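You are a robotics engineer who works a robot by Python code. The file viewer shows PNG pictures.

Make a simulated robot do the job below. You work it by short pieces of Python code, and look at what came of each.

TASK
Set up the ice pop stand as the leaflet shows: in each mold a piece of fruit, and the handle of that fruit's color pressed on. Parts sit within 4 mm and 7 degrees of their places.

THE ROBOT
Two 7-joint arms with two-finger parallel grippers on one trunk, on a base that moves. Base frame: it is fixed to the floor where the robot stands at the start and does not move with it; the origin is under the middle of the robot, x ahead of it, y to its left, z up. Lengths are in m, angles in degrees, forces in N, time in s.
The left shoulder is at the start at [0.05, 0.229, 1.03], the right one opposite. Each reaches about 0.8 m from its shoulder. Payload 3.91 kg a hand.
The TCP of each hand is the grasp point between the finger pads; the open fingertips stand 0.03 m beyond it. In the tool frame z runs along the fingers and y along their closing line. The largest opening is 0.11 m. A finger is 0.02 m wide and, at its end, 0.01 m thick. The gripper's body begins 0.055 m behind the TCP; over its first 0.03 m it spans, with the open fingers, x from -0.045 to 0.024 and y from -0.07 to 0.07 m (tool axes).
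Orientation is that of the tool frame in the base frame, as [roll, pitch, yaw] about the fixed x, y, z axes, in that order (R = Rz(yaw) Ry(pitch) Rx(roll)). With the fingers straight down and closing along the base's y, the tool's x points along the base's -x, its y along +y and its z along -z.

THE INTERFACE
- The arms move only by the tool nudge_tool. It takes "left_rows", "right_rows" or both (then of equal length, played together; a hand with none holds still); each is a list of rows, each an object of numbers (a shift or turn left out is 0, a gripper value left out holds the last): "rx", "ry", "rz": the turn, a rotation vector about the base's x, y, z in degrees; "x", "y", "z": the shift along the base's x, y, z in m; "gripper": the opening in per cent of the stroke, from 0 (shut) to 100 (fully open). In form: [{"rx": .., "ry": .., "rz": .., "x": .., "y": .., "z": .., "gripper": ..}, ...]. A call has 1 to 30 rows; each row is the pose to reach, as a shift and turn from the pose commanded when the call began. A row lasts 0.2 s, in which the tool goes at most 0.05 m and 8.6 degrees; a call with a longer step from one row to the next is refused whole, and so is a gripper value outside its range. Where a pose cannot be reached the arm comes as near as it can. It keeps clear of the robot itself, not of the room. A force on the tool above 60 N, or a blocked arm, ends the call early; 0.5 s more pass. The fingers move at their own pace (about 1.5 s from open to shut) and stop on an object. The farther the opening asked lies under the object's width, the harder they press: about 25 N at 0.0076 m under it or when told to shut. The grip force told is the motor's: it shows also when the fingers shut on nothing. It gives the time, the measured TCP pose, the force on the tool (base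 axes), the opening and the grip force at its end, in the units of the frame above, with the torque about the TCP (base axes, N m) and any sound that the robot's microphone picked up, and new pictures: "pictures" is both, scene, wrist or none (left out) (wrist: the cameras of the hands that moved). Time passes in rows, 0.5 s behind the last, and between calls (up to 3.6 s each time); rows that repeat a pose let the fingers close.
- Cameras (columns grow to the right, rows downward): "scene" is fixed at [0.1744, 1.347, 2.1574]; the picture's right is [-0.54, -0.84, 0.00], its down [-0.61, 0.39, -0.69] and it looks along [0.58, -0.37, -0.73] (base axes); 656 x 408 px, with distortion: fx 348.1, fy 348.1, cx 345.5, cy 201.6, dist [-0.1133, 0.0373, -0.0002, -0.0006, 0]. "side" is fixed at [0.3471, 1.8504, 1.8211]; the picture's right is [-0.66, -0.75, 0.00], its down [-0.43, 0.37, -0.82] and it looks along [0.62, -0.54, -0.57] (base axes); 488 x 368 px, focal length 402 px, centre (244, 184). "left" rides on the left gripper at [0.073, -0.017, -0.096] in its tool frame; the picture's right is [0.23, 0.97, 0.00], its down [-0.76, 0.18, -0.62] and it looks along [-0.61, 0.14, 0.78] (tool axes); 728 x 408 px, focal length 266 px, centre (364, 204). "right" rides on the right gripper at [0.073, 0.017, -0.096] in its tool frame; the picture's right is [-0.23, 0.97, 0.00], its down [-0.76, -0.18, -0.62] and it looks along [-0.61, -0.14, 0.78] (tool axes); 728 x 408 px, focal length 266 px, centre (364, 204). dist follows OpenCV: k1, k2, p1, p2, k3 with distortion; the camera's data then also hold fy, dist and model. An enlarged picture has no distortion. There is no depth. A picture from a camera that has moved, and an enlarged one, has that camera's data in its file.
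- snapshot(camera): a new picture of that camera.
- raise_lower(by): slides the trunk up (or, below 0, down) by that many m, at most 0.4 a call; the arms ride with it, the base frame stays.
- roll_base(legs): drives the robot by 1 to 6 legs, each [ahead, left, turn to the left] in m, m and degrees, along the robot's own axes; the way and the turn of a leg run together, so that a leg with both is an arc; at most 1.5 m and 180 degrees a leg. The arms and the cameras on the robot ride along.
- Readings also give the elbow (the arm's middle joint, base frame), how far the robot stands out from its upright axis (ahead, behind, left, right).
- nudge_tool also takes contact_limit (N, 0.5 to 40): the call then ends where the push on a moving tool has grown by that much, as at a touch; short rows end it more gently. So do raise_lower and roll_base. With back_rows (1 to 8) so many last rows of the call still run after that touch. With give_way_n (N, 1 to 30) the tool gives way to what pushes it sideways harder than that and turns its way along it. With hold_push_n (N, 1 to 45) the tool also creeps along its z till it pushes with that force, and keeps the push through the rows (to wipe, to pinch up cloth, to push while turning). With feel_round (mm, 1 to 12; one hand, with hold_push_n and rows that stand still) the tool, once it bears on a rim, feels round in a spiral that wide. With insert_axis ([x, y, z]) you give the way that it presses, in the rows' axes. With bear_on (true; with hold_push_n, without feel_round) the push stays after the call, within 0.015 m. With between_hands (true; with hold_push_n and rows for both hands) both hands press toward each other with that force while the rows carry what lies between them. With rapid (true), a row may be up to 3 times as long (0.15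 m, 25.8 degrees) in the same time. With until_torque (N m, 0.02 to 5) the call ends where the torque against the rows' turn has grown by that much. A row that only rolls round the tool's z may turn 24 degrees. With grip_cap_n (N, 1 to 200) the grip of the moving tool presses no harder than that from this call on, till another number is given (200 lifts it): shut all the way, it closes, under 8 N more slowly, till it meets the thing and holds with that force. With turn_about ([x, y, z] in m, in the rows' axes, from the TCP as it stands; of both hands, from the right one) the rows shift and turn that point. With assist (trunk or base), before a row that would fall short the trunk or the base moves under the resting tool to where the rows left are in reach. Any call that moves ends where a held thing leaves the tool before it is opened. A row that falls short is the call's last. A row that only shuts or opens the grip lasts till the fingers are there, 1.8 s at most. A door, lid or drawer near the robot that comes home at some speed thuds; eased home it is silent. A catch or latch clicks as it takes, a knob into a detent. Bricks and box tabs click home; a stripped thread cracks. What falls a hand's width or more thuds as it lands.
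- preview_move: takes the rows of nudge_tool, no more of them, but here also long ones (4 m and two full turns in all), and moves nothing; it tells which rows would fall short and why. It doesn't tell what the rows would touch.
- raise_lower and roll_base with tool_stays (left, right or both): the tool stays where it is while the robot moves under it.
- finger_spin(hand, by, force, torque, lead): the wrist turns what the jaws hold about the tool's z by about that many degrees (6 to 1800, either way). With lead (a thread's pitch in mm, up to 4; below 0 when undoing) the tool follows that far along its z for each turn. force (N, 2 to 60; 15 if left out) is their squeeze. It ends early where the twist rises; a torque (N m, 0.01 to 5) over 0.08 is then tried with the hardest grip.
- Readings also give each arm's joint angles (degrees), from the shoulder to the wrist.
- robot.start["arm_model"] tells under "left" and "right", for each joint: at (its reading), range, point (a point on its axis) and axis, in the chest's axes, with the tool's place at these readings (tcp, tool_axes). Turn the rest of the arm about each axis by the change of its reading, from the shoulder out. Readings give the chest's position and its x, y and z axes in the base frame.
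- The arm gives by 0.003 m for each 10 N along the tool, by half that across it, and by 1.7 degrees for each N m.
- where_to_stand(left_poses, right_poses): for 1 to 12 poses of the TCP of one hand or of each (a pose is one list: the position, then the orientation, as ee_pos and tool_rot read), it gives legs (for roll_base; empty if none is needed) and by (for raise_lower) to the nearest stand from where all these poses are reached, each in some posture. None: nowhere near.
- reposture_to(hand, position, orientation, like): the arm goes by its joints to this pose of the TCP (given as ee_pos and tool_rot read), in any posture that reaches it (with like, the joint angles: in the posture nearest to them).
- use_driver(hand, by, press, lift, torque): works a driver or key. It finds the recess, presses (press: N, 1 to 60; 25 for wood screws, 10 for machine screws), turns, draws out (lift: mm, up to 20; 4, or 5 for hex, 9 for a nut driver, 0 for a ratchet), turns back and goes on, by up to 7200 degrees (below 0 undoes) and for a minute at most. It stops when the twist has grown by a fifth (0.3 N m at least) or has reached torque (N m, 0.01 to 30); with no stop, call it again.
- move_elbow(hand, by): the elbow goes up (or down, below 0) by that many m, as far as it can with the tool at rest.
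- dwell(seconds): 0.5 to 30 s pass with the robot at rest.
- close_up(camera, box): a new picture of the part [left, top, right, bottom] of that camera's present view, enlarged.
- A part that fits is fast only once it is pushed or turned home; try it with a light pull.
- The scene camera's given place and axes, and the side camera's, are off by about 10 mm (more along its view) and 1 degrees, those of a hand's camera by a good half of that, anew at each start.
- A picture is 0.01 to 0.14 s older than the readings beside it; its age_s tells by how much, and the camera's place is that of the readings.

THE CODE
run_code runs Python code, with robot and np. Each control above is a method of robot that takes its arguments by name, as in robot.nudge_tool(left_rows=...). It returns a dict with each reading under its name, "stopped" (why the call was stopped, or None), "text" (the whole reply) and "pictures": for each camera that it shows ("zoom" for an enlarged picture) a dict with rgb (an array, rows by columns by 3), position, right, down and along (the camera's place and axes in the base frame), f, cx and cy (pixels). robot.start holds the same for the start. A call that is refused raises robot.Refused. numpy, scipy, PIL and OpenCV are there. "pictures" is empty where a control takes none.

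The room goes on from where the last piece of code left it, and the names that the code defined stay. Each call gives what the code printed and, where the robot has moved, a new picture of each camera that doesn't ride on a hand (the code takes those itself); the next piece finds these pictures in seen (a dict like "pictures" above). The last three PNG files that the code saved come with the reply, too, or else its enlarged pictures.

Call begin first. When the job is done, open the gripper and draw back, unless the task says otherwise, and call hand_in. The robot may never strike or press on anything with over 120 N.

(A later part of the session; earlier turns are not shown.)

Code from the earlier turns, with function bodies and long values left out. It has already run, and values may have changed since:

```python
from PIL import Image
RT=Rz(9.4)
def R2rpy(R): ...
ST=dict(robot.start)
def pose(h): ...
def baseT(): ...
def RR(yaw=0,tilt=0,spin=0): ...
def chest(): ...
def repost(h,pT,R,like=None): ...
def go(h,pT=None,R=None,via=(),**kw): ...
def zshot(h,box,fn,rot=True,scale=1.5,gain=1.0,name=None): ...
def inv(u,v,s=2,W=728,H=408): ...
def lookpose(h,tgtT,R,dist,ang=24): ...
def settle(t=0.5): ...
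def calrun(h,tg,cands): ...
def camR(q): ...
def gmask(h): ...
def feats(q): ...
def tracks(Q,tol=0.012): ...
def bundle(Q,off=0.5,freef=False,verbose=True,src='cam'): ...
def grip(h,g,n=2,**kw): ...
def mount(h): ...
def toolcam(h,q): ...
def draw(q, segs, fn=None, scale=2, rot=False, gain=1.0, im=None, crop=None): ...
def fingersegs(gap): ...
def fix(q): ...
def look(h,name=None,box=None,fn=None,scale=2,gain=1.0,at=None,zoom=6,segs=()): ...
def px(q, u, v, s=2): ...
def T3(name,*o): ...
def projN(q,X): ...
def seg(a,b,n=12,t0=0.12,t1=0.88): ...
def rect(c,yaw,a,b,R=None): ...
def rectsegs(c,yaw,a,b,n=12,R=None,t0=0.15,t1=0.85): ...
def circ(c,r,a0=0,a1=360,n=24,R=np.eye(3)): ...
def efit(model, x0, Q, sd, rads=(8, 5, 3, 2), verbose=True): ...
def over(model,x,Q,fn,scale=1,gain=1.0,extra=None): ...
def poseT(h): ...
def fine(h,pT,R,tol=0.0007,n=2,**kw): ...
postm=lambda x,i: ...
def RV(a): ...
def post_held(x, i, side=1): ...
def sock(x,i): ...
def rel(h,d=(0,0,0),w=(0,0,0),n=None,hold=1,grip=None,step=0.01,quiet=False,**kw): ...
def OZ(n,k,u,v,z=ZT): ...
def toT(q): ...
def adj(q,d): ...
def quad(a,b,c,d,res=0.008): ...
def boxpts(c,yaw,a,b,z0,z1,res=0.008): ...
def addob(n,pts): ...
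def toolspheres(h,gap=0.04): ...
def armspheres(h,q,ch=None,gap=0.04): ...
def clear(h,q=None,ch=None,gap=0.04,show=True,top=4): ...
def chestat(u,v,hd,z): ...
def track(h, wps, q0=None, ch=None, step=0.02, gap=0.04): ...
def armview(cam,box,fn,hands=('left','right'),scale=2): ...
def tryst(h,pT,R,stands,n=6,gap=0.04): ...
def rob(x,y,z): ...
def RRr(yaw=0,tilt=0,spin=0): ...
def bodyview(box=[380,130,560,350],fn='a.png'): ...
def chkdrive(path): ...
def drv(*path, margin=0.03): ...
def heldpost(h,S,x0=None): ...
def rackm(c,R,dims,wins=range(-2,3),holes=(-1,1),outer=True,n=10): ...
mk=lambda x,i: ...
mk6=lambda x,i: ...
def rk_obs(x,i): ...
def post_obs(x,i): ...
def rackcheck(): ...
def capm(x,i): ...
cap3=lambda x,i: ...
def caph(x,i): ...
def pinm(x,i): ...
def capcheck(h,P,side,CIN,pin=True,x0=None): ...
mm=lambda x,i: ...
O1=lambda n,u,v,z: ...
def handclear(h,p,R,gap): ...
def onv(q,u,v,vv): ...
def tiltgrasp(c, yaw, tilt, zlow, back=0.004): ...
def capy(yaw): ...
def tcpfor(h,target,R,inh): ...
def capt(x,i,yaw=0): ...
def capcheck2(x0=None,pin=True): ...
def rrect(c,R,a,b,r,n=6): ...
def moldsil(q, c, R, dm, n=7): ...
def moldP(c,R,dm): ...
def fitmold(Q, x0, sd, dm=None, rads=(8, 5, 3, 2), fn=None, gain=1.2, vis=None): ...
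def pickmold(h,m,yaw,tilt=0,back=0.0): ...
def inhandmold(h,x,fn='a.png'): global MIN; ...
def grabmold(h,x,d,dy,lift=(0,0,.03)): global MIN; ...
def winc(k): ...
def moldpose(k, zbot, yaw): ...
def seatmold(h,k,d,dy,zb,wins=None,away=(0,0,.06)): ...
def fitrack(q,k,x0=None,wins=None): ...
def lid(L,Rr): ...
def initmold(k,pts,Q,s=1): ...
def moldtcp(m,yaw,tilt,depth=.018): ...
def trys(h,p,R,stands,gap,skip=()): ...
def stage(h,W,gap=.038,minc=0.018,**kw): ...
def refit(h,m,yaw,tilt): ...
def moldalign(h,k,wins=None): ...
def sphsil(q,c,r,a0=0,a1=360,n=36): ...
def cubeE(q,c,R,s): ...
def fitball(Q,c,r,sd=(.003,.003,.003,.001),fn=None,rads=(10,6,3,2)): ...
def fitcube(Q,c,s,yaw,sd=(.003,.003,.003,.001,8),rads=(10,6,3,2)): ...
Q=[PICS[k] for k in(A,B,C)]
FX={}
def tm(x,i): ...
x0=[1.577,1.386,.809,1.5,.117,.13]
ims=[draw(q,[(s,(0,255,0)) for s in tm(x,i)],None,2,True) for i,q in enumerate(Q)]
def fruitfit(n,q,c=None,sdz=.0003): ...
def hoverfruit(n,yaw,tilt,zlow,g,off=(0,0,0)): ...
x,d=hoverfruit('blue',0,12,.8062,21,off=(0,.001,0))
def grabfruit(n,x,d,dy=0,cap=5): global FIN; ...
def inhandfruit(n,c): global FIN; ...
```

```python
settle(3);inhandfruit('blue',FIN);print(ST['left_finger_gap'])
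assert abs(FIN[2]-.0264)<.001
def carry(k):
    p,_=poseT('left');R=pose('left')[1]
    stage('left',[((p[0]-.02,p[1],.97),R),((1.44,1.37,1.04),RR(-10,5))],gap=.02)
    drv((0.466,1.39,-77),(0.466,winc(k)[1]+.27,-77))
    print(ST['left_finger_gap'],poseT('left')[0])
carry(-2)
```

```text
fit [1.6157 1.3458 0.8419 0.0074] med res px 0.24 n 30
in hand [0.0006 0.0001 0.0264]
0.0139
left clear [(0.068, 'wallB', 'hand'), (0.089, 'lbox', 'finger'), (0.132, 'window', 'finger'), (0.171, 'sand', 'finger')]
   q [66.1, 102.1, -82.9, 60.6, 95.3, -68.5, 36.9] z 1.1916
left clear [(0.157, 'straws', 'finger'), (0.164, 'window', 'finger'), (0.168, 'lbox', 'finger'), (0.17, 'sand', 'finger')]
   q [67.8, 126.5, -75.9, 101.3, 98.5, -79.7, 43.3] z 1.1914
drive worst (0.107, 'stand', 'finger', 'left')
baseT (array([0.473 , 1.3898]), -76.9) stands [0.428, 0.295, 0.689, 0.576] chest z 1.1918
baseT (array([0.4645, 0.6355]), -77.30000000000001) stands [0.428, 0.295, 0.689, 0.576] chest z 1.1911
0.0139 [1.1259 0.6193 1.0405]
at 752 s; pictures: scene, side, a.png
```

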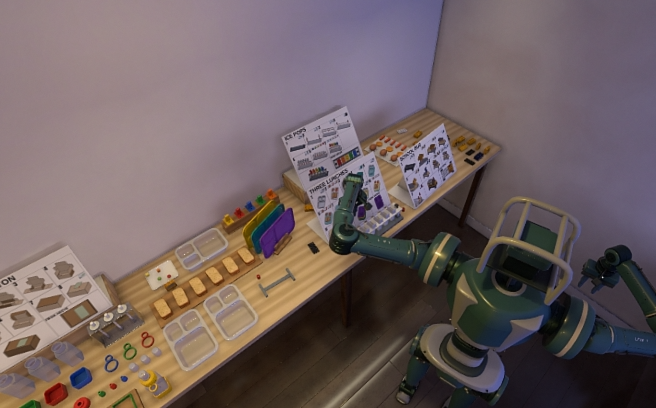

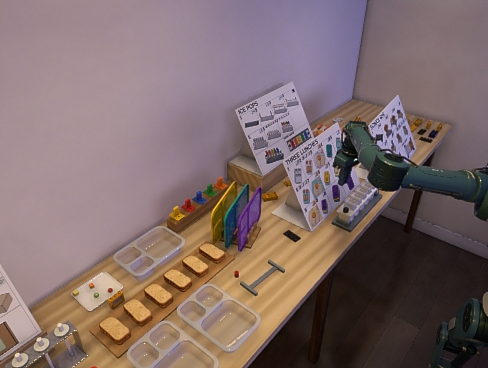

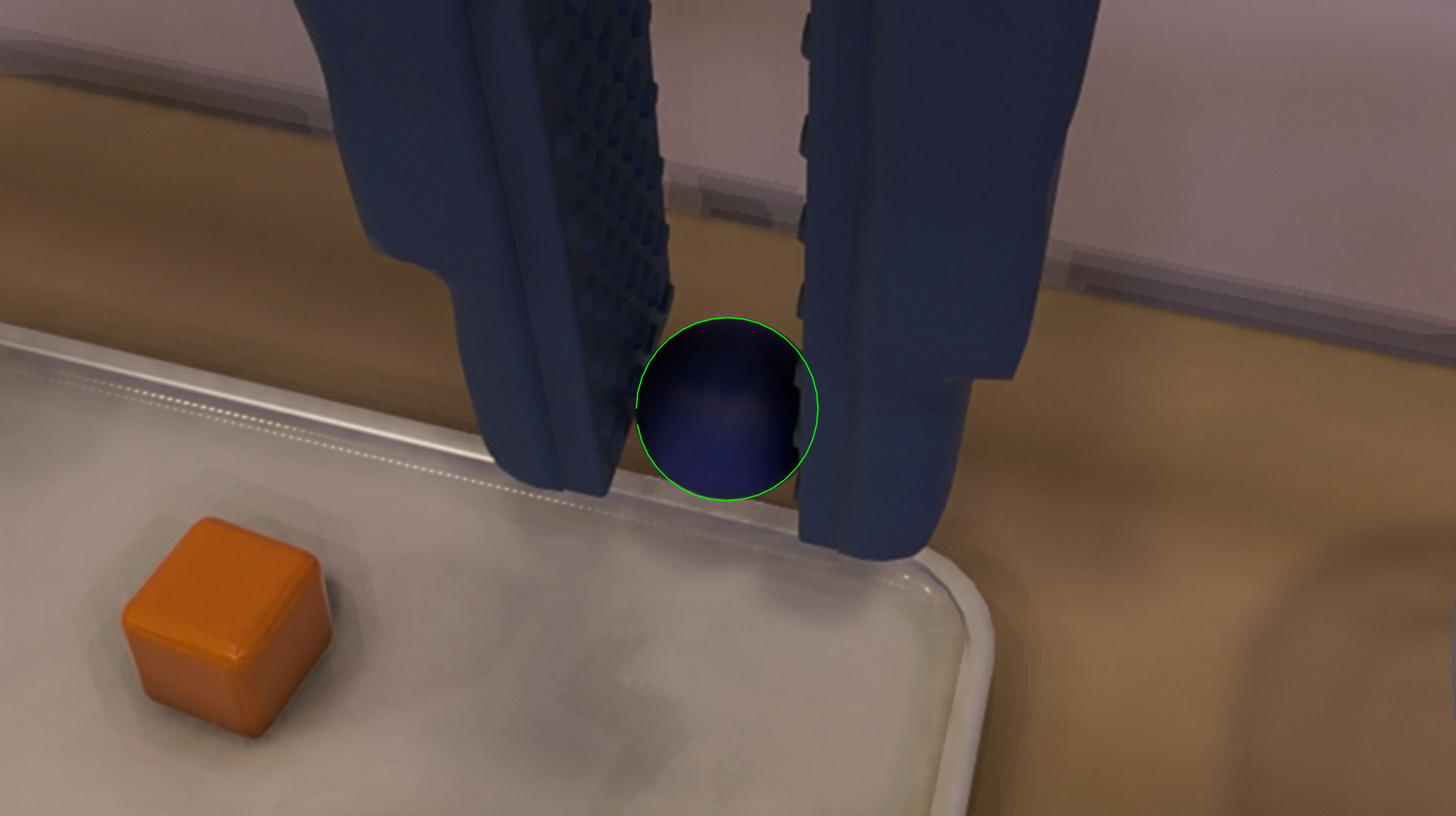

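```python
def hovermold(k,z=.948):
    w=winc(k);R=RR(-90,0)
    stage('left',[((1.113,w[1]+.01,1.0),R),((1.1138,w[1]+.0005,z),R)],gap=.016,hold=2,minc=.008);settle()
def seemold(k,fn='a.png'):
    w=winc(k);q=look('left','mo',at=(w[0],w[1],.9),zoom=3)
    c=np.array([1.1138,w[1]+.0005,.9003]);gp=ST['left_finger_gap'];ex=[]
    for s in(-1,1):
        F=np.array([[a,s*(gp/2+b),.03] for a,b in((-.01,0),(.01,0),(.01,.01),(-.01,.01),(-.01,0))]);P=q['ptool']+F@q['Rtool'].T;P[:,2]=c[2]
        ex+=[(P,(255,255,0))]
    o=rrect(c,np.eye(3),.046,.028,.005);ex+=[(np.vstack([o,o[:1]]),(0,255,0))]
    draw(q,ex,fn,2,True,1.2);draw(q,[],'b.png',2,True,1.2);print(q['ptool'],R2rpy(q['Rtool']));return q
hovermold(-2);q=seemold(-2)
```

```text
left clear [(0.066, 'stand', 'finger'), (0.108, 'bus', 'hand'), (0.125, 'lunch', 'finger'), (0.344, 'ice', 'hand')]
   q [65.3, 83.0, -61.9, 79.0, 86.5, -92.7, -17.2] z 1.1911
left T [1.1113 0.3637 0.9494] rpyT [179.8   0.2  89.8] F [0.4, -0.3, -0.2] gap 0.0139 gf 6.1 q [60.1, 80.5, -64.2, 76.7, 86.3, -85.1, -17.6] elbT [1.0056 0.6467 1.1647]
   err mm 3.3 deg 0.3
left clear [(0.014, 'stand', 'finger'), (0.093, 'bus', 'hand'), (0.101, 'lunch', 'finger'), (0.323, 'ice', 'hand')]
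   q [60.1, 80.5, -64.2, 76.7, 86.3, -85.1, -17.6] z 1.1915
[1.1121 0.3647 0.9493] [np.float64(179.81424746257903), np.float64(0.2198729034258597), np.float64(89.88205143303068)]
at 757 s; pictures: scene, side, a.png, b.png
```

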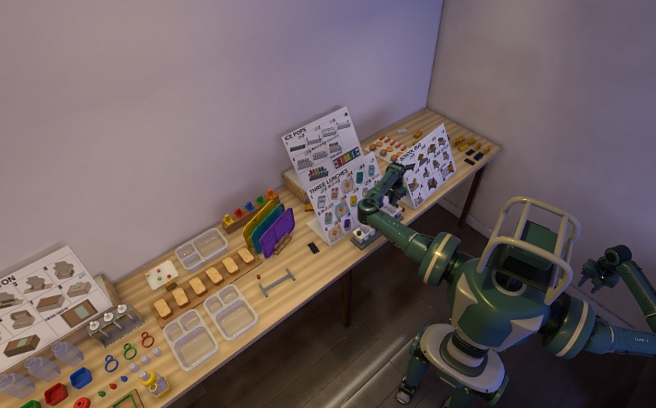

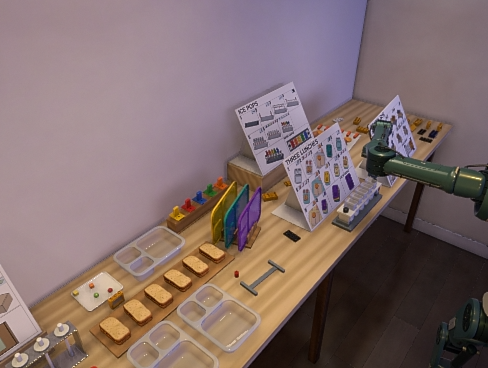

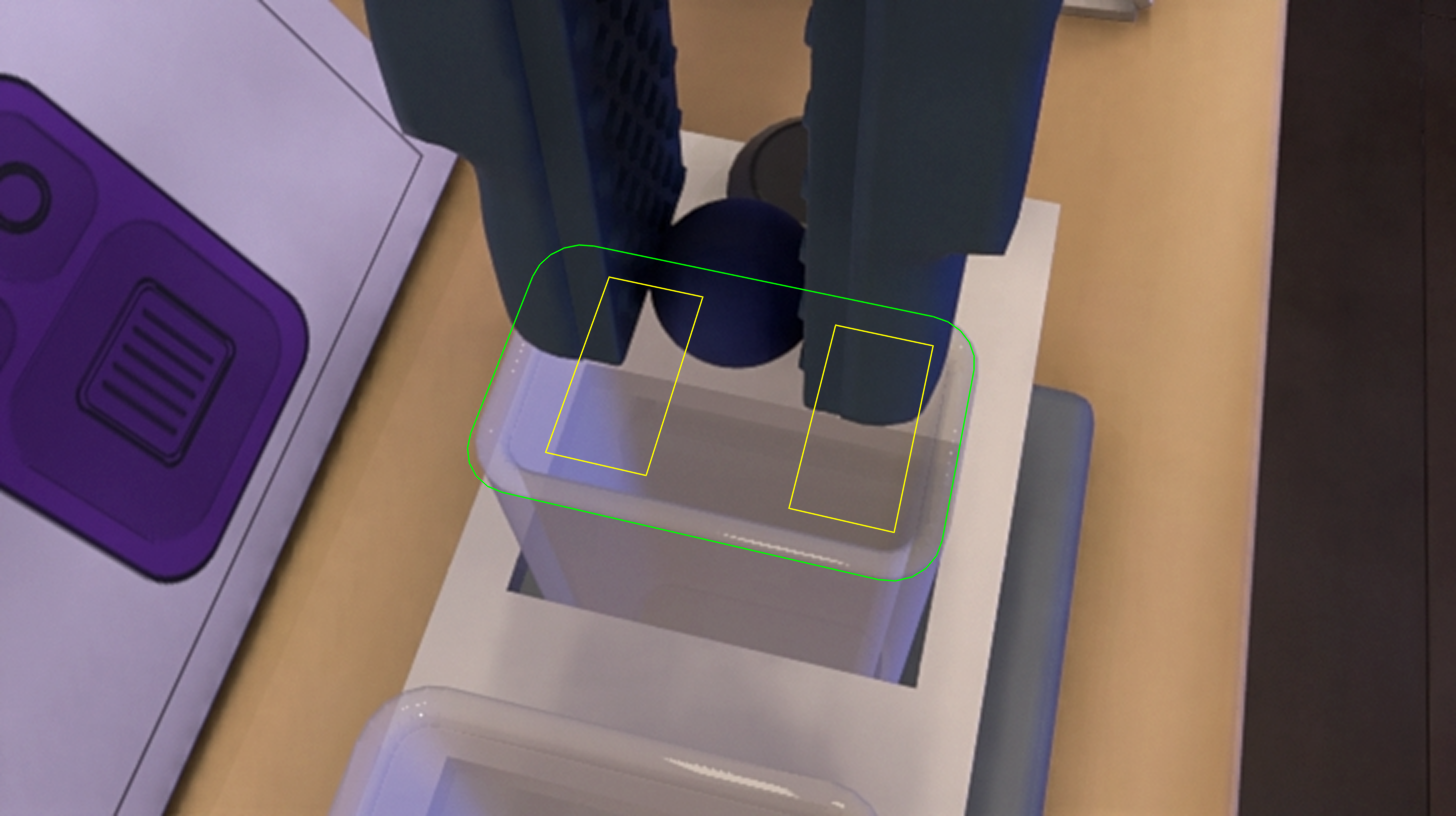

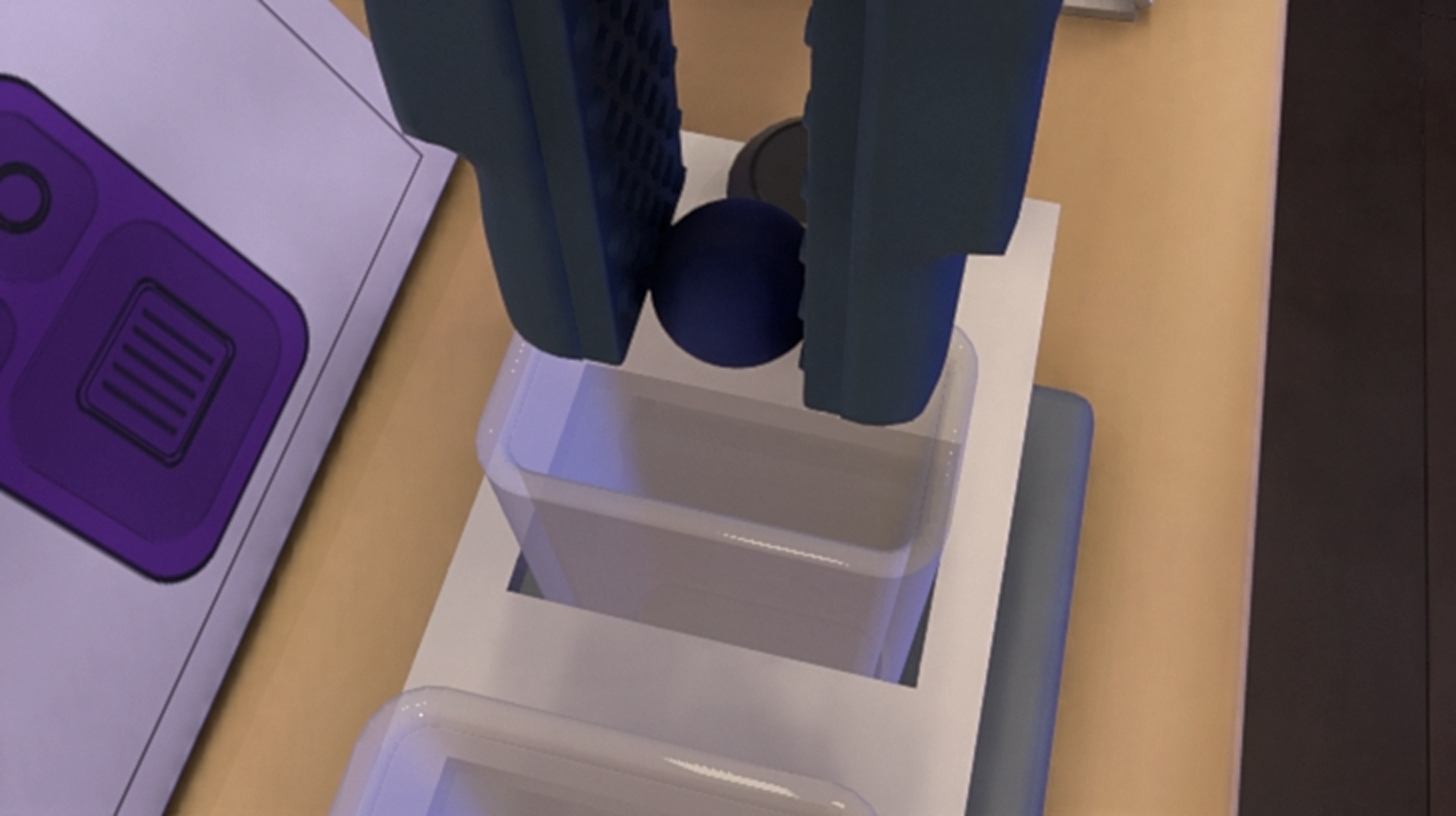

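```python
def dropfruit(k,q,c=None,depth=.005,open_by=.0042):
    c=np.array([1.1136,winc(k)[1]+.0003]) if c is None else np.array(c)
    tip=q['ptool']+q['Rtool'][:,2]*.03;d=np.r_[c,.9003-depth]-tip
    rel('left',[d[0],d[1],0],hold=1,quiet=True)
    r=rel('left',[0,0,d[2]],step=.003,hold=2,contact_limit=2.5)
    if r['stopped']: raise Exception('touched')
    look('left','fd',at=(c[0],c[1],.895),zoom=3,fn='a.png',gain=1.2)
    r=grip('left',(ST['left_finger_gap']+open_by)/.0011,n=5);settle(1)
    look('left','fe',at=(c[0],c[1],.88),zoom=2.2,fn='b.png',gain=1.2)
dropfruit(-2,q)
```

```text
left [1.1149 0.3668 0.9238] [179.8   0.2  89.8] F_T [ 0.   0.2 -0.3] M_T [-0.02 -0.01 -0.02] gap 0.0139
left gap 0.0179 gf 0.1 F [-0.3, -0.3, -0.2]
at 762 s; pictures: scene, side, a.png, b.png
```

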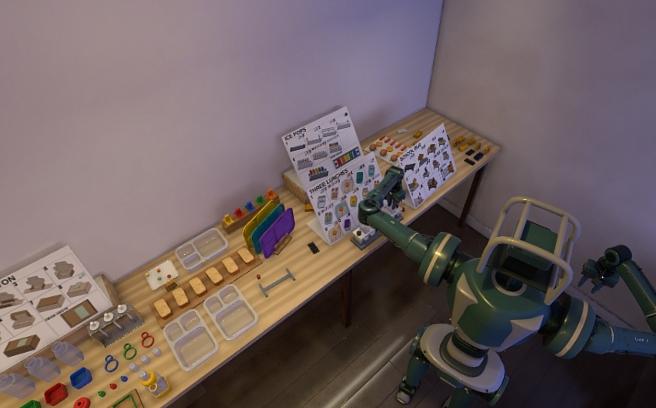

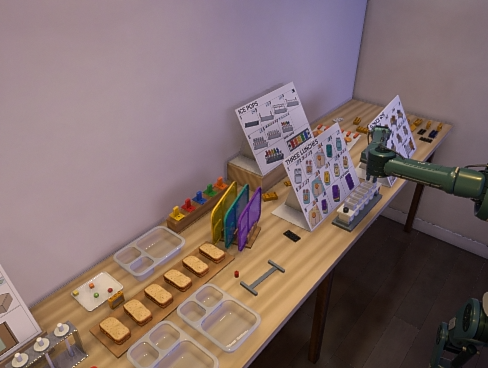

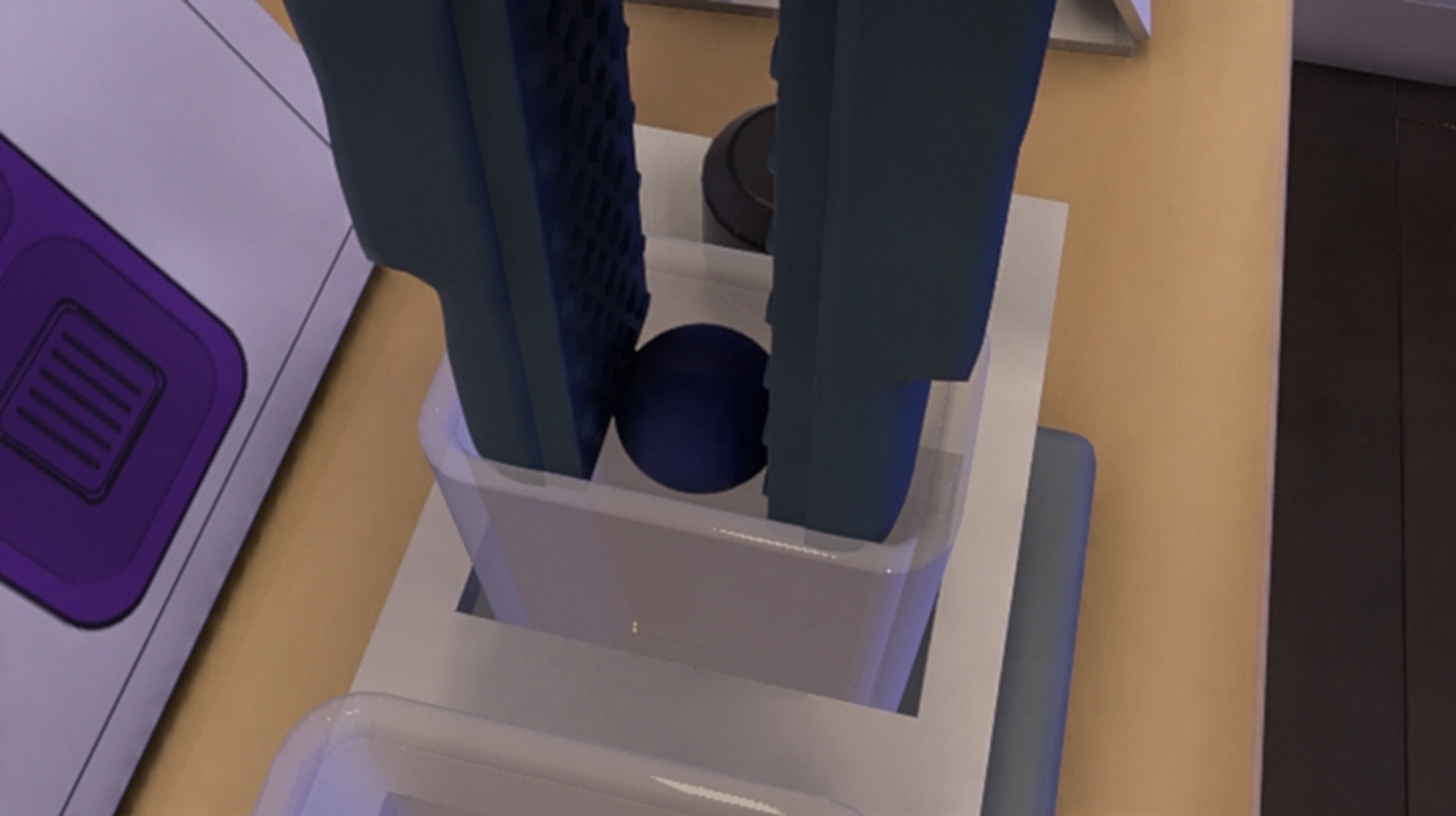

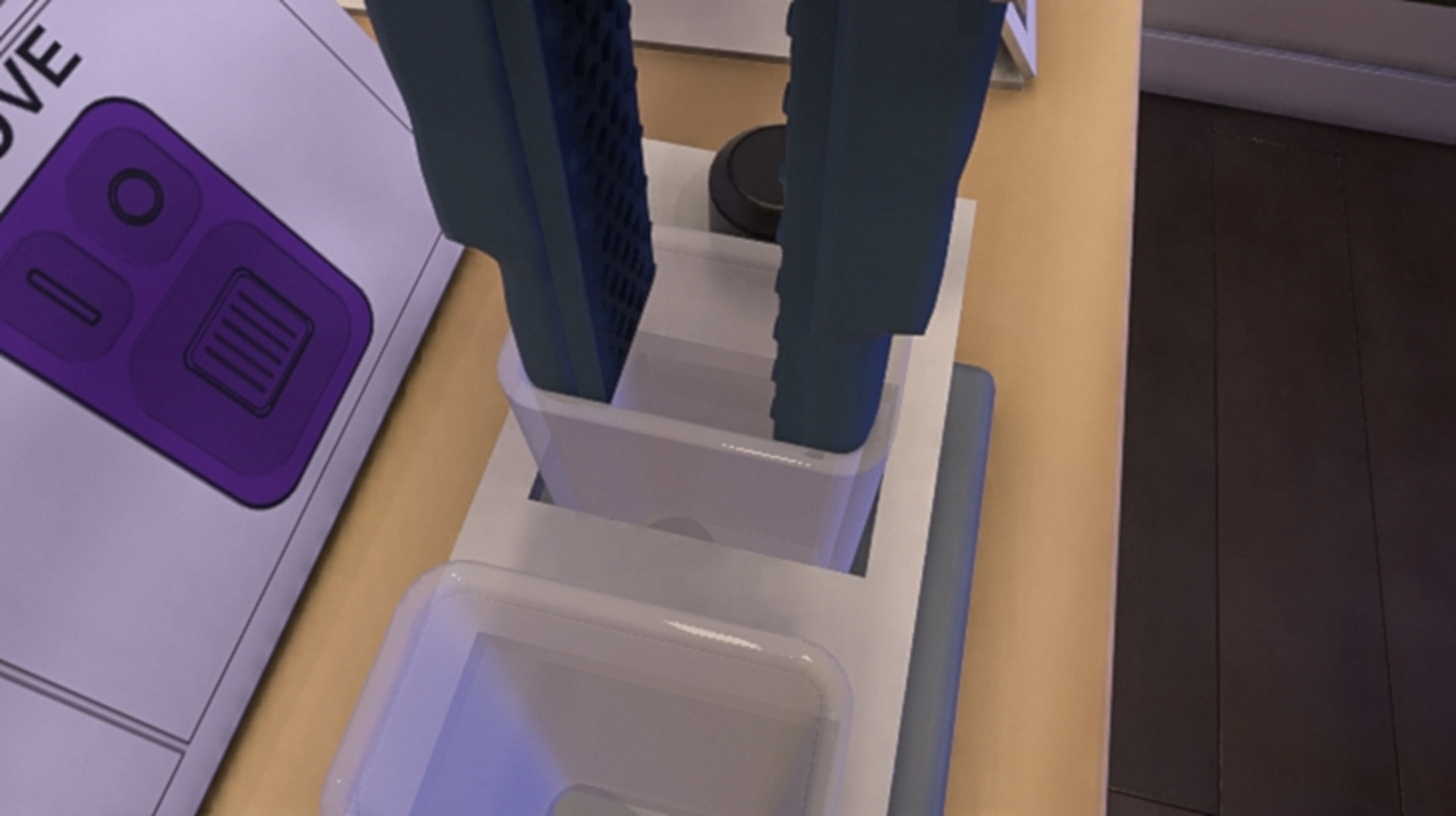

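```python
def peek(k):
    rel('left',[0,0,.04],step=.008)
    w=winc(k);stage('left',[((1.100,w[1]-.045,.985),RR(-90,-15))],gap=.02,hold=1);settle()
    q=look('left','pk',at=(w[0],w[1]+.02,.86),zoom=2.2,fn='a.png',gain=1.2);print(q['position'])
print(handclear('left',(1.100,winc(-2)[1]-.045,.985),RR(-90,-15),.02))
peek(-2)
```

```text
[(0.046, 'bus'), (0.051, 'stand'), (0.128, 'lunch')]
left [1.1148 0.3669 0.9635] [-179.7   -0.1   89.9] F_T [ 0.6 -0.9  0.4] M_T [-0.    0.03  0.02] gap 0.0183
left clear [(0.045, 'bus', 'hand'), (0.051, 'stand', 'finger'), (0.129, 'lunch', 'finger'), (0.346, 'ice', 'hand')]
   q [72.9, 62.8, -66.2, 59.7, 74.0, -107.3, -18.7] z 1.1939
[1.0798 0.3619 1.0922]
at 765 s; pictures: scene, side, a.png
```

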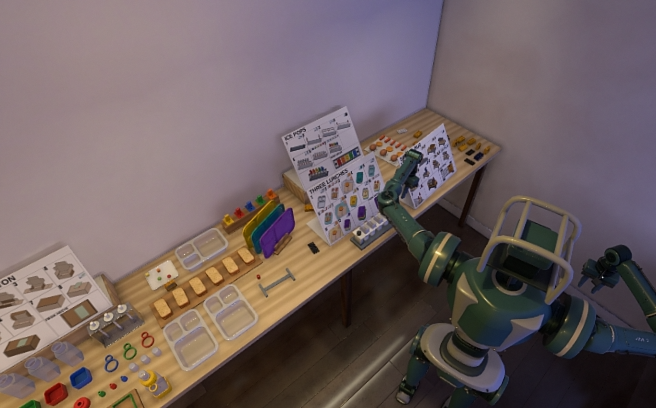

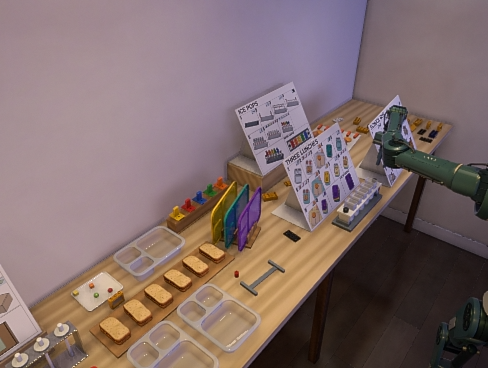

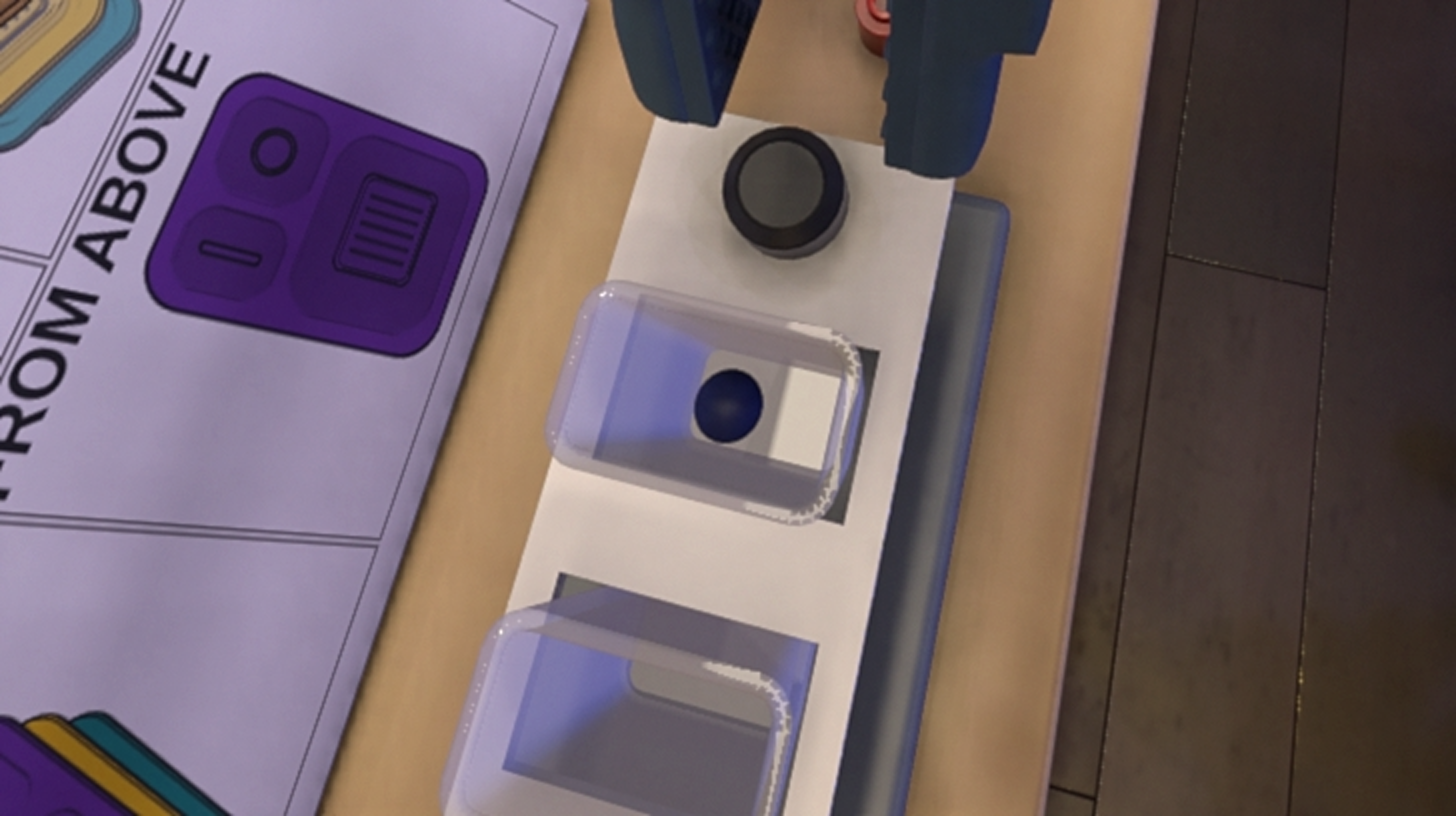

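```python
def gotray():
    b,hd=baseT();p,_=poseT('left')
    stage('left',[((1.11,max(p[1]+.03,.40),1.03),RR(-85,0)),((b[0]+.66,b[1]-.02,1.04),RR(-10,5))],gap=.03,grip=25)
    drv((0.466,1.39,-77),(0.772,1.39,-77))
    stage('left',[((1.53,1.39,0.96),RR(0,10))],gap=.03)
gotray()
x,d=hoverfruit('green',0,8,.8066,23)
```

```text
left clear [(0.096, 'stand', 'finger'), (0.14, 'bus', 'hand'), (0.14, 'lunch', 'finger'), (0.361, 'ice', 'finger')]
   q [66.0, 88.1, -60.2, 84.1, 88.8, -95.8, -12.0] z 1.1939
left clear [(0.105, 'stand', 'finger'), (0.143, 'lunch', 'finger'), (0.267, 'lids', 'hand'), (0.323, 'bus', 'hand')]
   q [70.1, 125.9, -76.6, 101.9, 96.9, -81.2, 44.6] z 1.1916
drive worst (0.108, 'stand', 'finger', 'left')
baseT (array([0.4688, 1.3884]), -77.60000000000001) stands [0.428, 0.295, 0.686, 0.576] chest z 1.1916
baseT (array([0.7584, 1.387 ]), -77.10000000000001) stands [0.428, 0.295, 0.686, 0.577] chest z 1.1934
left clear [(0.088, 'window', 'finger'), (0.098, 'lbox', 'finger'), (0.115, 'straws', 'hand'), (0.119, 'sand', 'finger')]
   q [70.6, 113.7, -91.4, 76.0, 96.1, -65.5, 39.9] z 1.1934
left clear [(0.06, 'window', 'finger'), (0.076, 'lbox', 'finger'), (0.096, 'straws', 'hand'), (0.098, 'wallB', 'hand')]
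   q [72.5, 105.1, -104.3, 61.2, 105.7, -58.5, 30.4] z 1.1934
left clear [(0.049, 'window', 'finger'), (0.071, 'lbox', 'hand'), (0.086, 'sand', 'hand'), (0.087, 'straws', 'hand')]
   q [72.8, 100.6, -115.4, 57.2, 115.1, -50.2, 26.7] z 1.1934
fit [1.5573 1.4024 0.8133 0.008 ] med res px 0.20 n 33
shift [-0.0005 -0.0012 -0.0184] [np.float64(-179.6608764485497), np.float64(8.083704805518623), np.float64(-179.93836526104434)] gap 0.0254
at 782 s; pictures: scene, side, a.png
```

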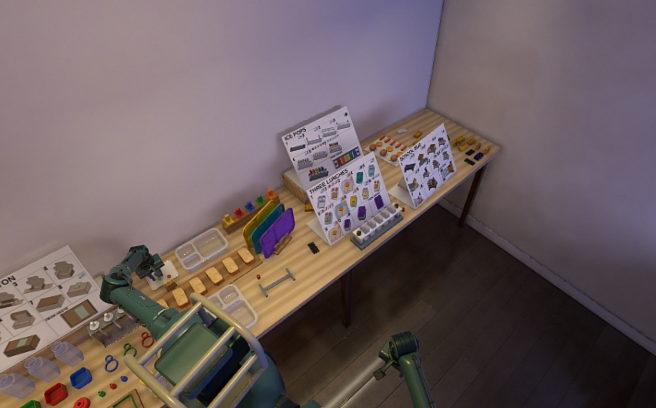

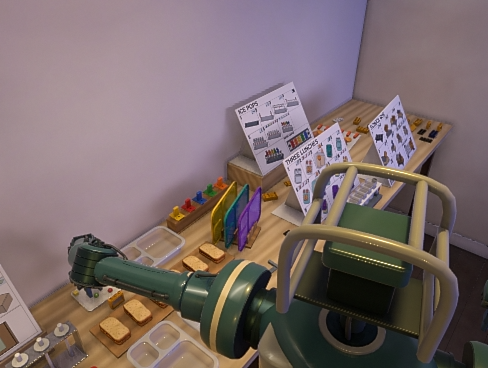

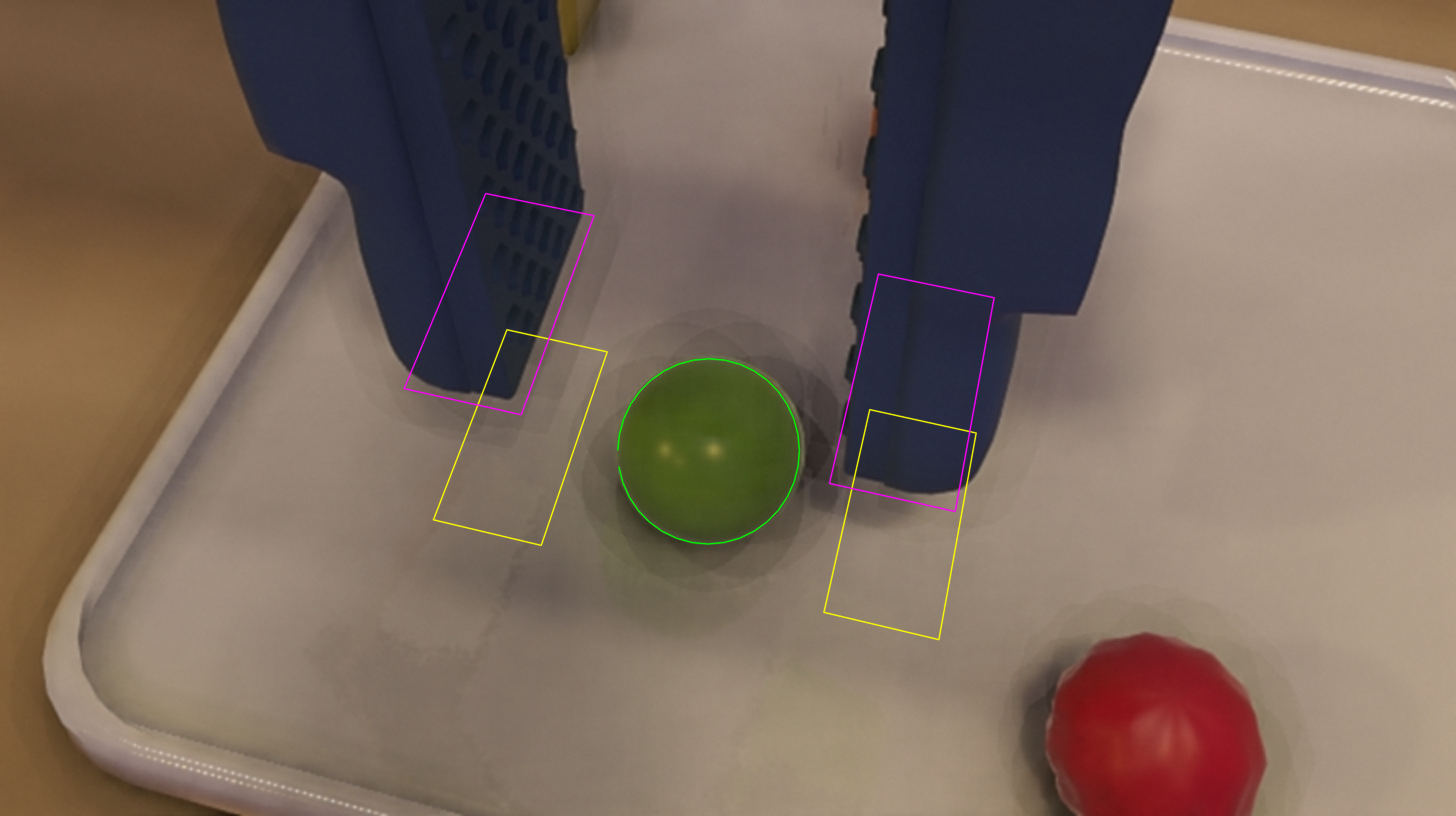

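```python
grabfruit('green',x,d)
```

```text
left [1.5533 1.4003 0.8357] [-179.7    8.   180. ] F_T [-0.7 -0.4  0. ] M_T [ 0.   -0.04  0.01] gap 0.0254
left gap 0.0152 gf 5.1 F [-1.6, -0.3, 0.1]
left [1.5537 1.4001 0.8667] [-179.7    8.1  180. ] F_T [ 0.5  0.5 -0.6] M_T [-0.02  0.01 -0.01] gap 0.0152
fit [1.5575 1.4009 0.8439 0.0079] med res px 0.28 n 29
in hand [-0.0011 -0.0002  0.023 ]
at 788 s; pictures: scene, side, b.png, a.png
```

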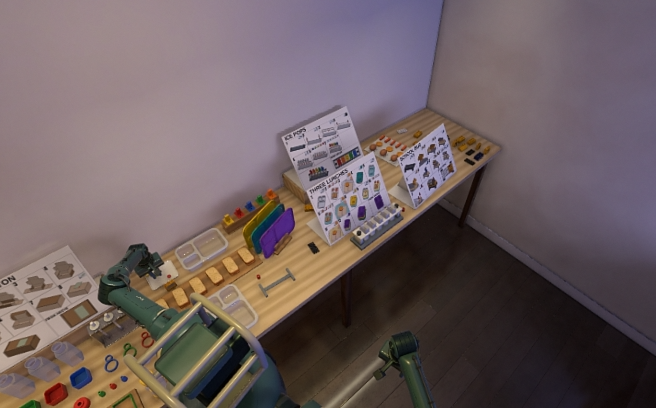

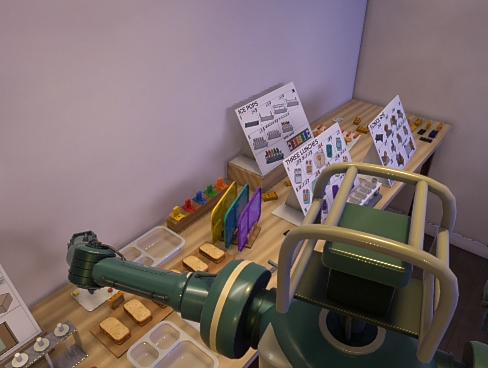

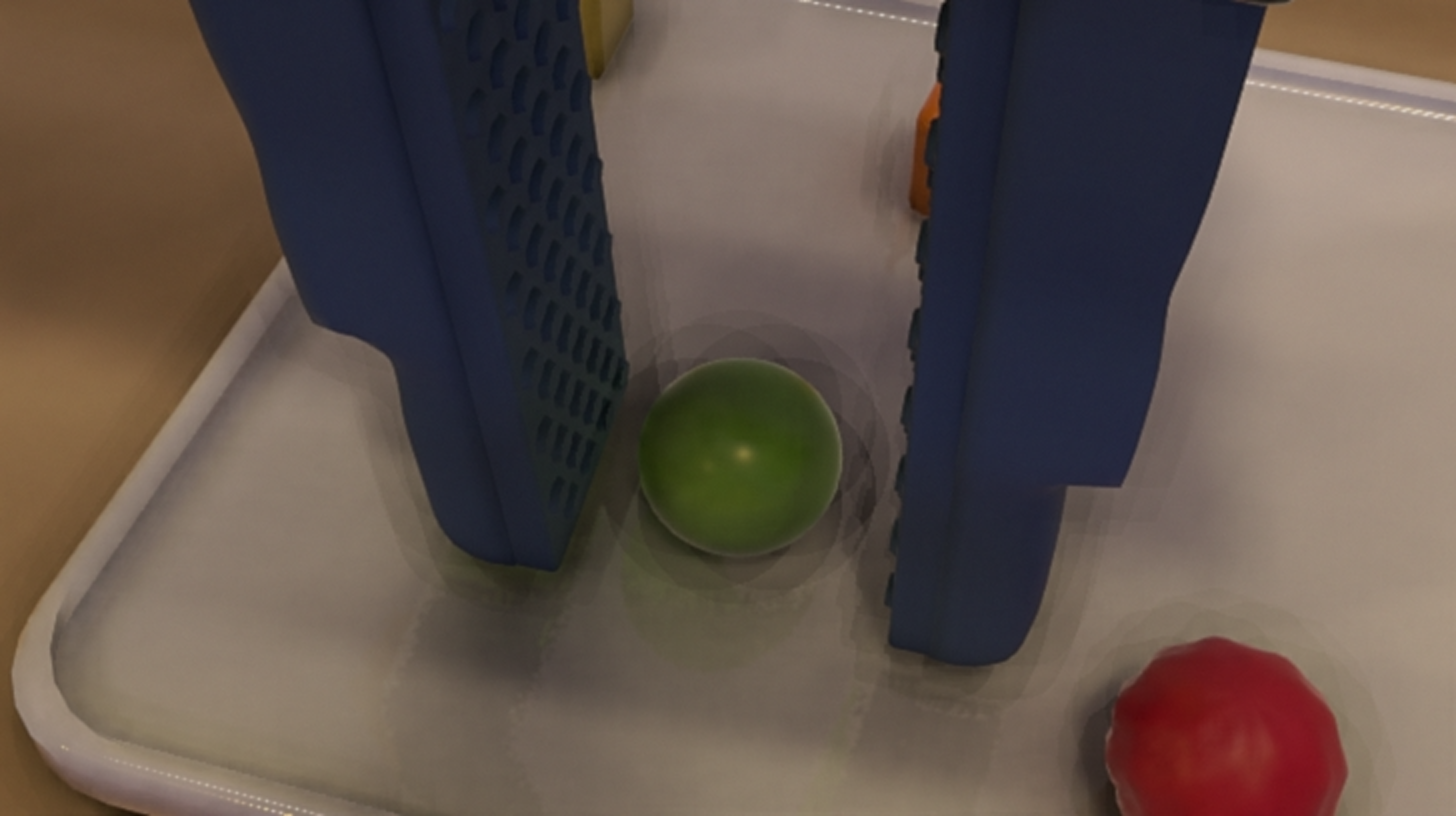

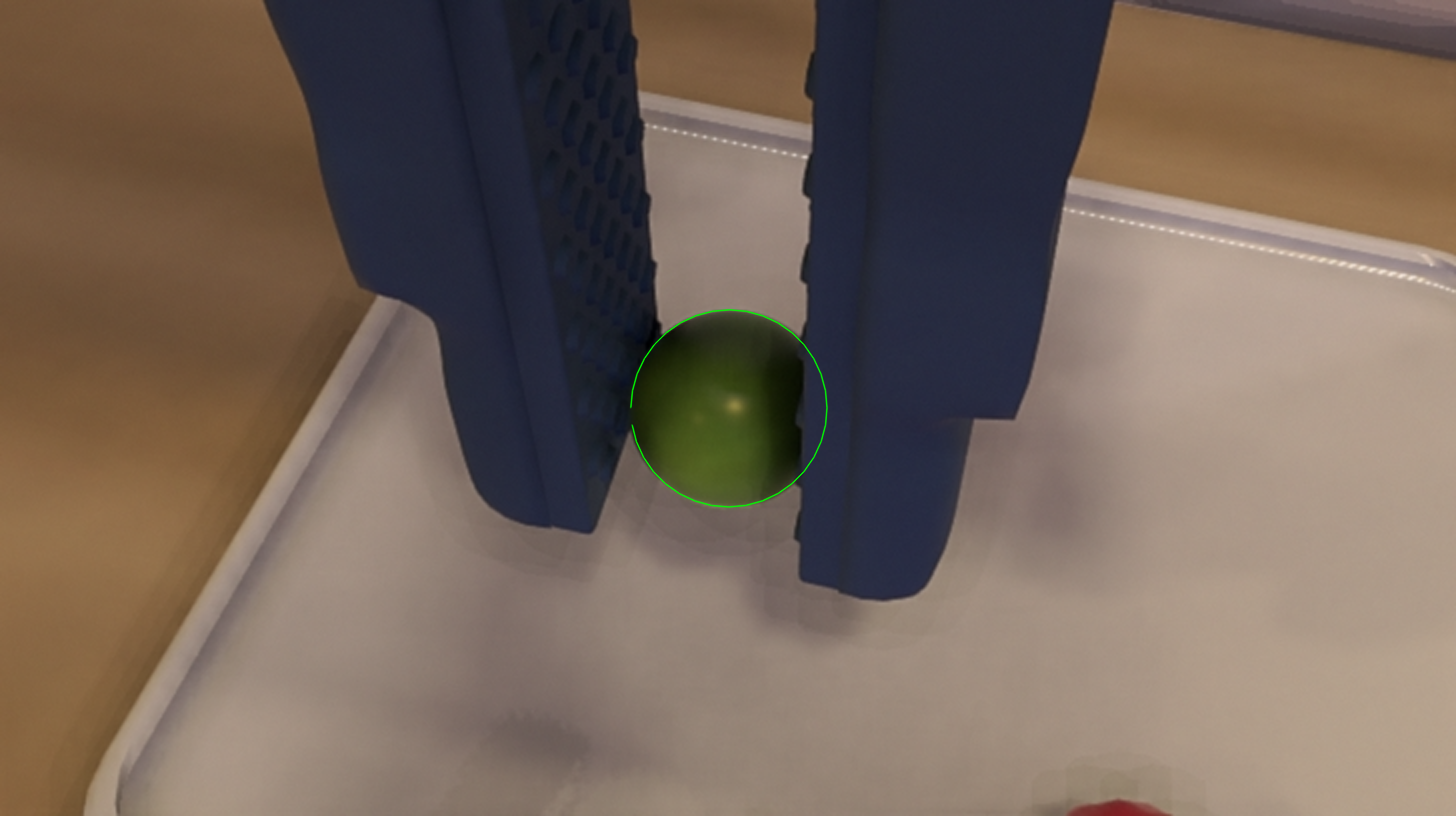

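```python
def hovermold(k,z=.948):
    w=winc(k);R=RR(-90,0)
    stage('left',[((1.113,w[1]+.01,1.0),R),((1.1138,w[1]+.0005,z),R)],gap=.016,hold=2,minc=.008);settle()
    q=look('left',at=(w[0],w[1],.9),zoom=3);tip=q['ptool']+q['Rtool'][:,2]*.03
    d=np.array([1.1136,w[1]+.0003,.909])-tip;rel('left',d,step=.003,hold=2,contact_limit=2.5);settle()
def seemold(k,fn='a.png'):
    w=winc(k);q=look('left','mo',at=(w[0],w[1],.9),zoom=3)
    c=np.array([1.1136,w[1]+.0003,.9003]);gp=ST['left_finger_gap'];ex=[]
    for s in(-1,1):
        F=np.array([[a,s*(gp/2+b),.03] for a,b in((-.01,0),(.01,0),(.01,.01),(-.01,.01),(-.01,0))]);P=q['ptool']+F@q['Rtool'].T;P[:,2]=c[2]
        ex+=[(P,(255,255,0))]
    o=rrect(c,np.eye(3),.046,.028,.005);ex+=[(np.vstack([o,o[:1]]),(0,255,0))]
    draw(q,ex,fn,2,True,1.2);print('tip - centre',(q['ptool']+q['Rtool'][:,2]*.03-c)*1000,np.round(R2rpy(q['Rtool']),1));return q
carry(-1);hovermold(-1);q=seemold(-1)
```

```text
left clear [(0.1, 'window', 'finger'), (0.117, 'lbox', 'finger'), (0.118, 'straws', 'hand'), (0.121, 'wallB', 'hand')]
   q [71.1, 114.0, -89.9, 73.2, 98.0, -69.0, 36.2] z 1.1934
left clear [(0.154, 'straws', 'finger'), (0.164, 'window', 'finger'), (0.169, 'lbox', 'finger'), (0.169, 'sand', 'finger')]
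   q [70.1, 125.3, -77.3, 98.4, 97.2, -80.9, 41.5] z 1.1938
drive worst (0.119, 'stand', 'finger', 'left')
baseT (array([0.4676, 1.3893]), -77.2) stands [0.428, 0.295, 0.702, 0.576] chest z 1.1924
baseT (array([0.4652, 0.6836]), -77.30000000000001) stands [0.429, 0.295, 0.702, 0.576] chest z 1.1928
0.0152 [1.1429 0.6691 1.0387]
left clear [(0.066, 'stand', 'finger'), (0.126, 'lunch', 'finger'), (0.153, 'bus', 'hand'), (0.345, 'ice', 'hand')]
   q [67.6, 83.6, -65.1, 80.5, 87.0, -92.1, -16.5] z 1.1927
left clear [(0.014, 'stand', 'finger'), (0.099, 'lunch', 'finger'), (0.138, 'bus', 'hand'), (0.322, 'ice', 'hand')]
   q [62.6, 80.5, -67.3, 77.0, 86.8, -85.1, -17.0] z 1.1927
left [1.113  0.4117 0.9391] [-179.8   -0.4   90. ] F_T [-0.6  0.5  0.3] M_T [ 0.02 -0.02  0.  ] gap 0.0152
tip - centre [-1.0541  0.2354  8.9993] [-179.8   -0.3   90. ]
at 806 s; pictures: scene, side, a.png
```

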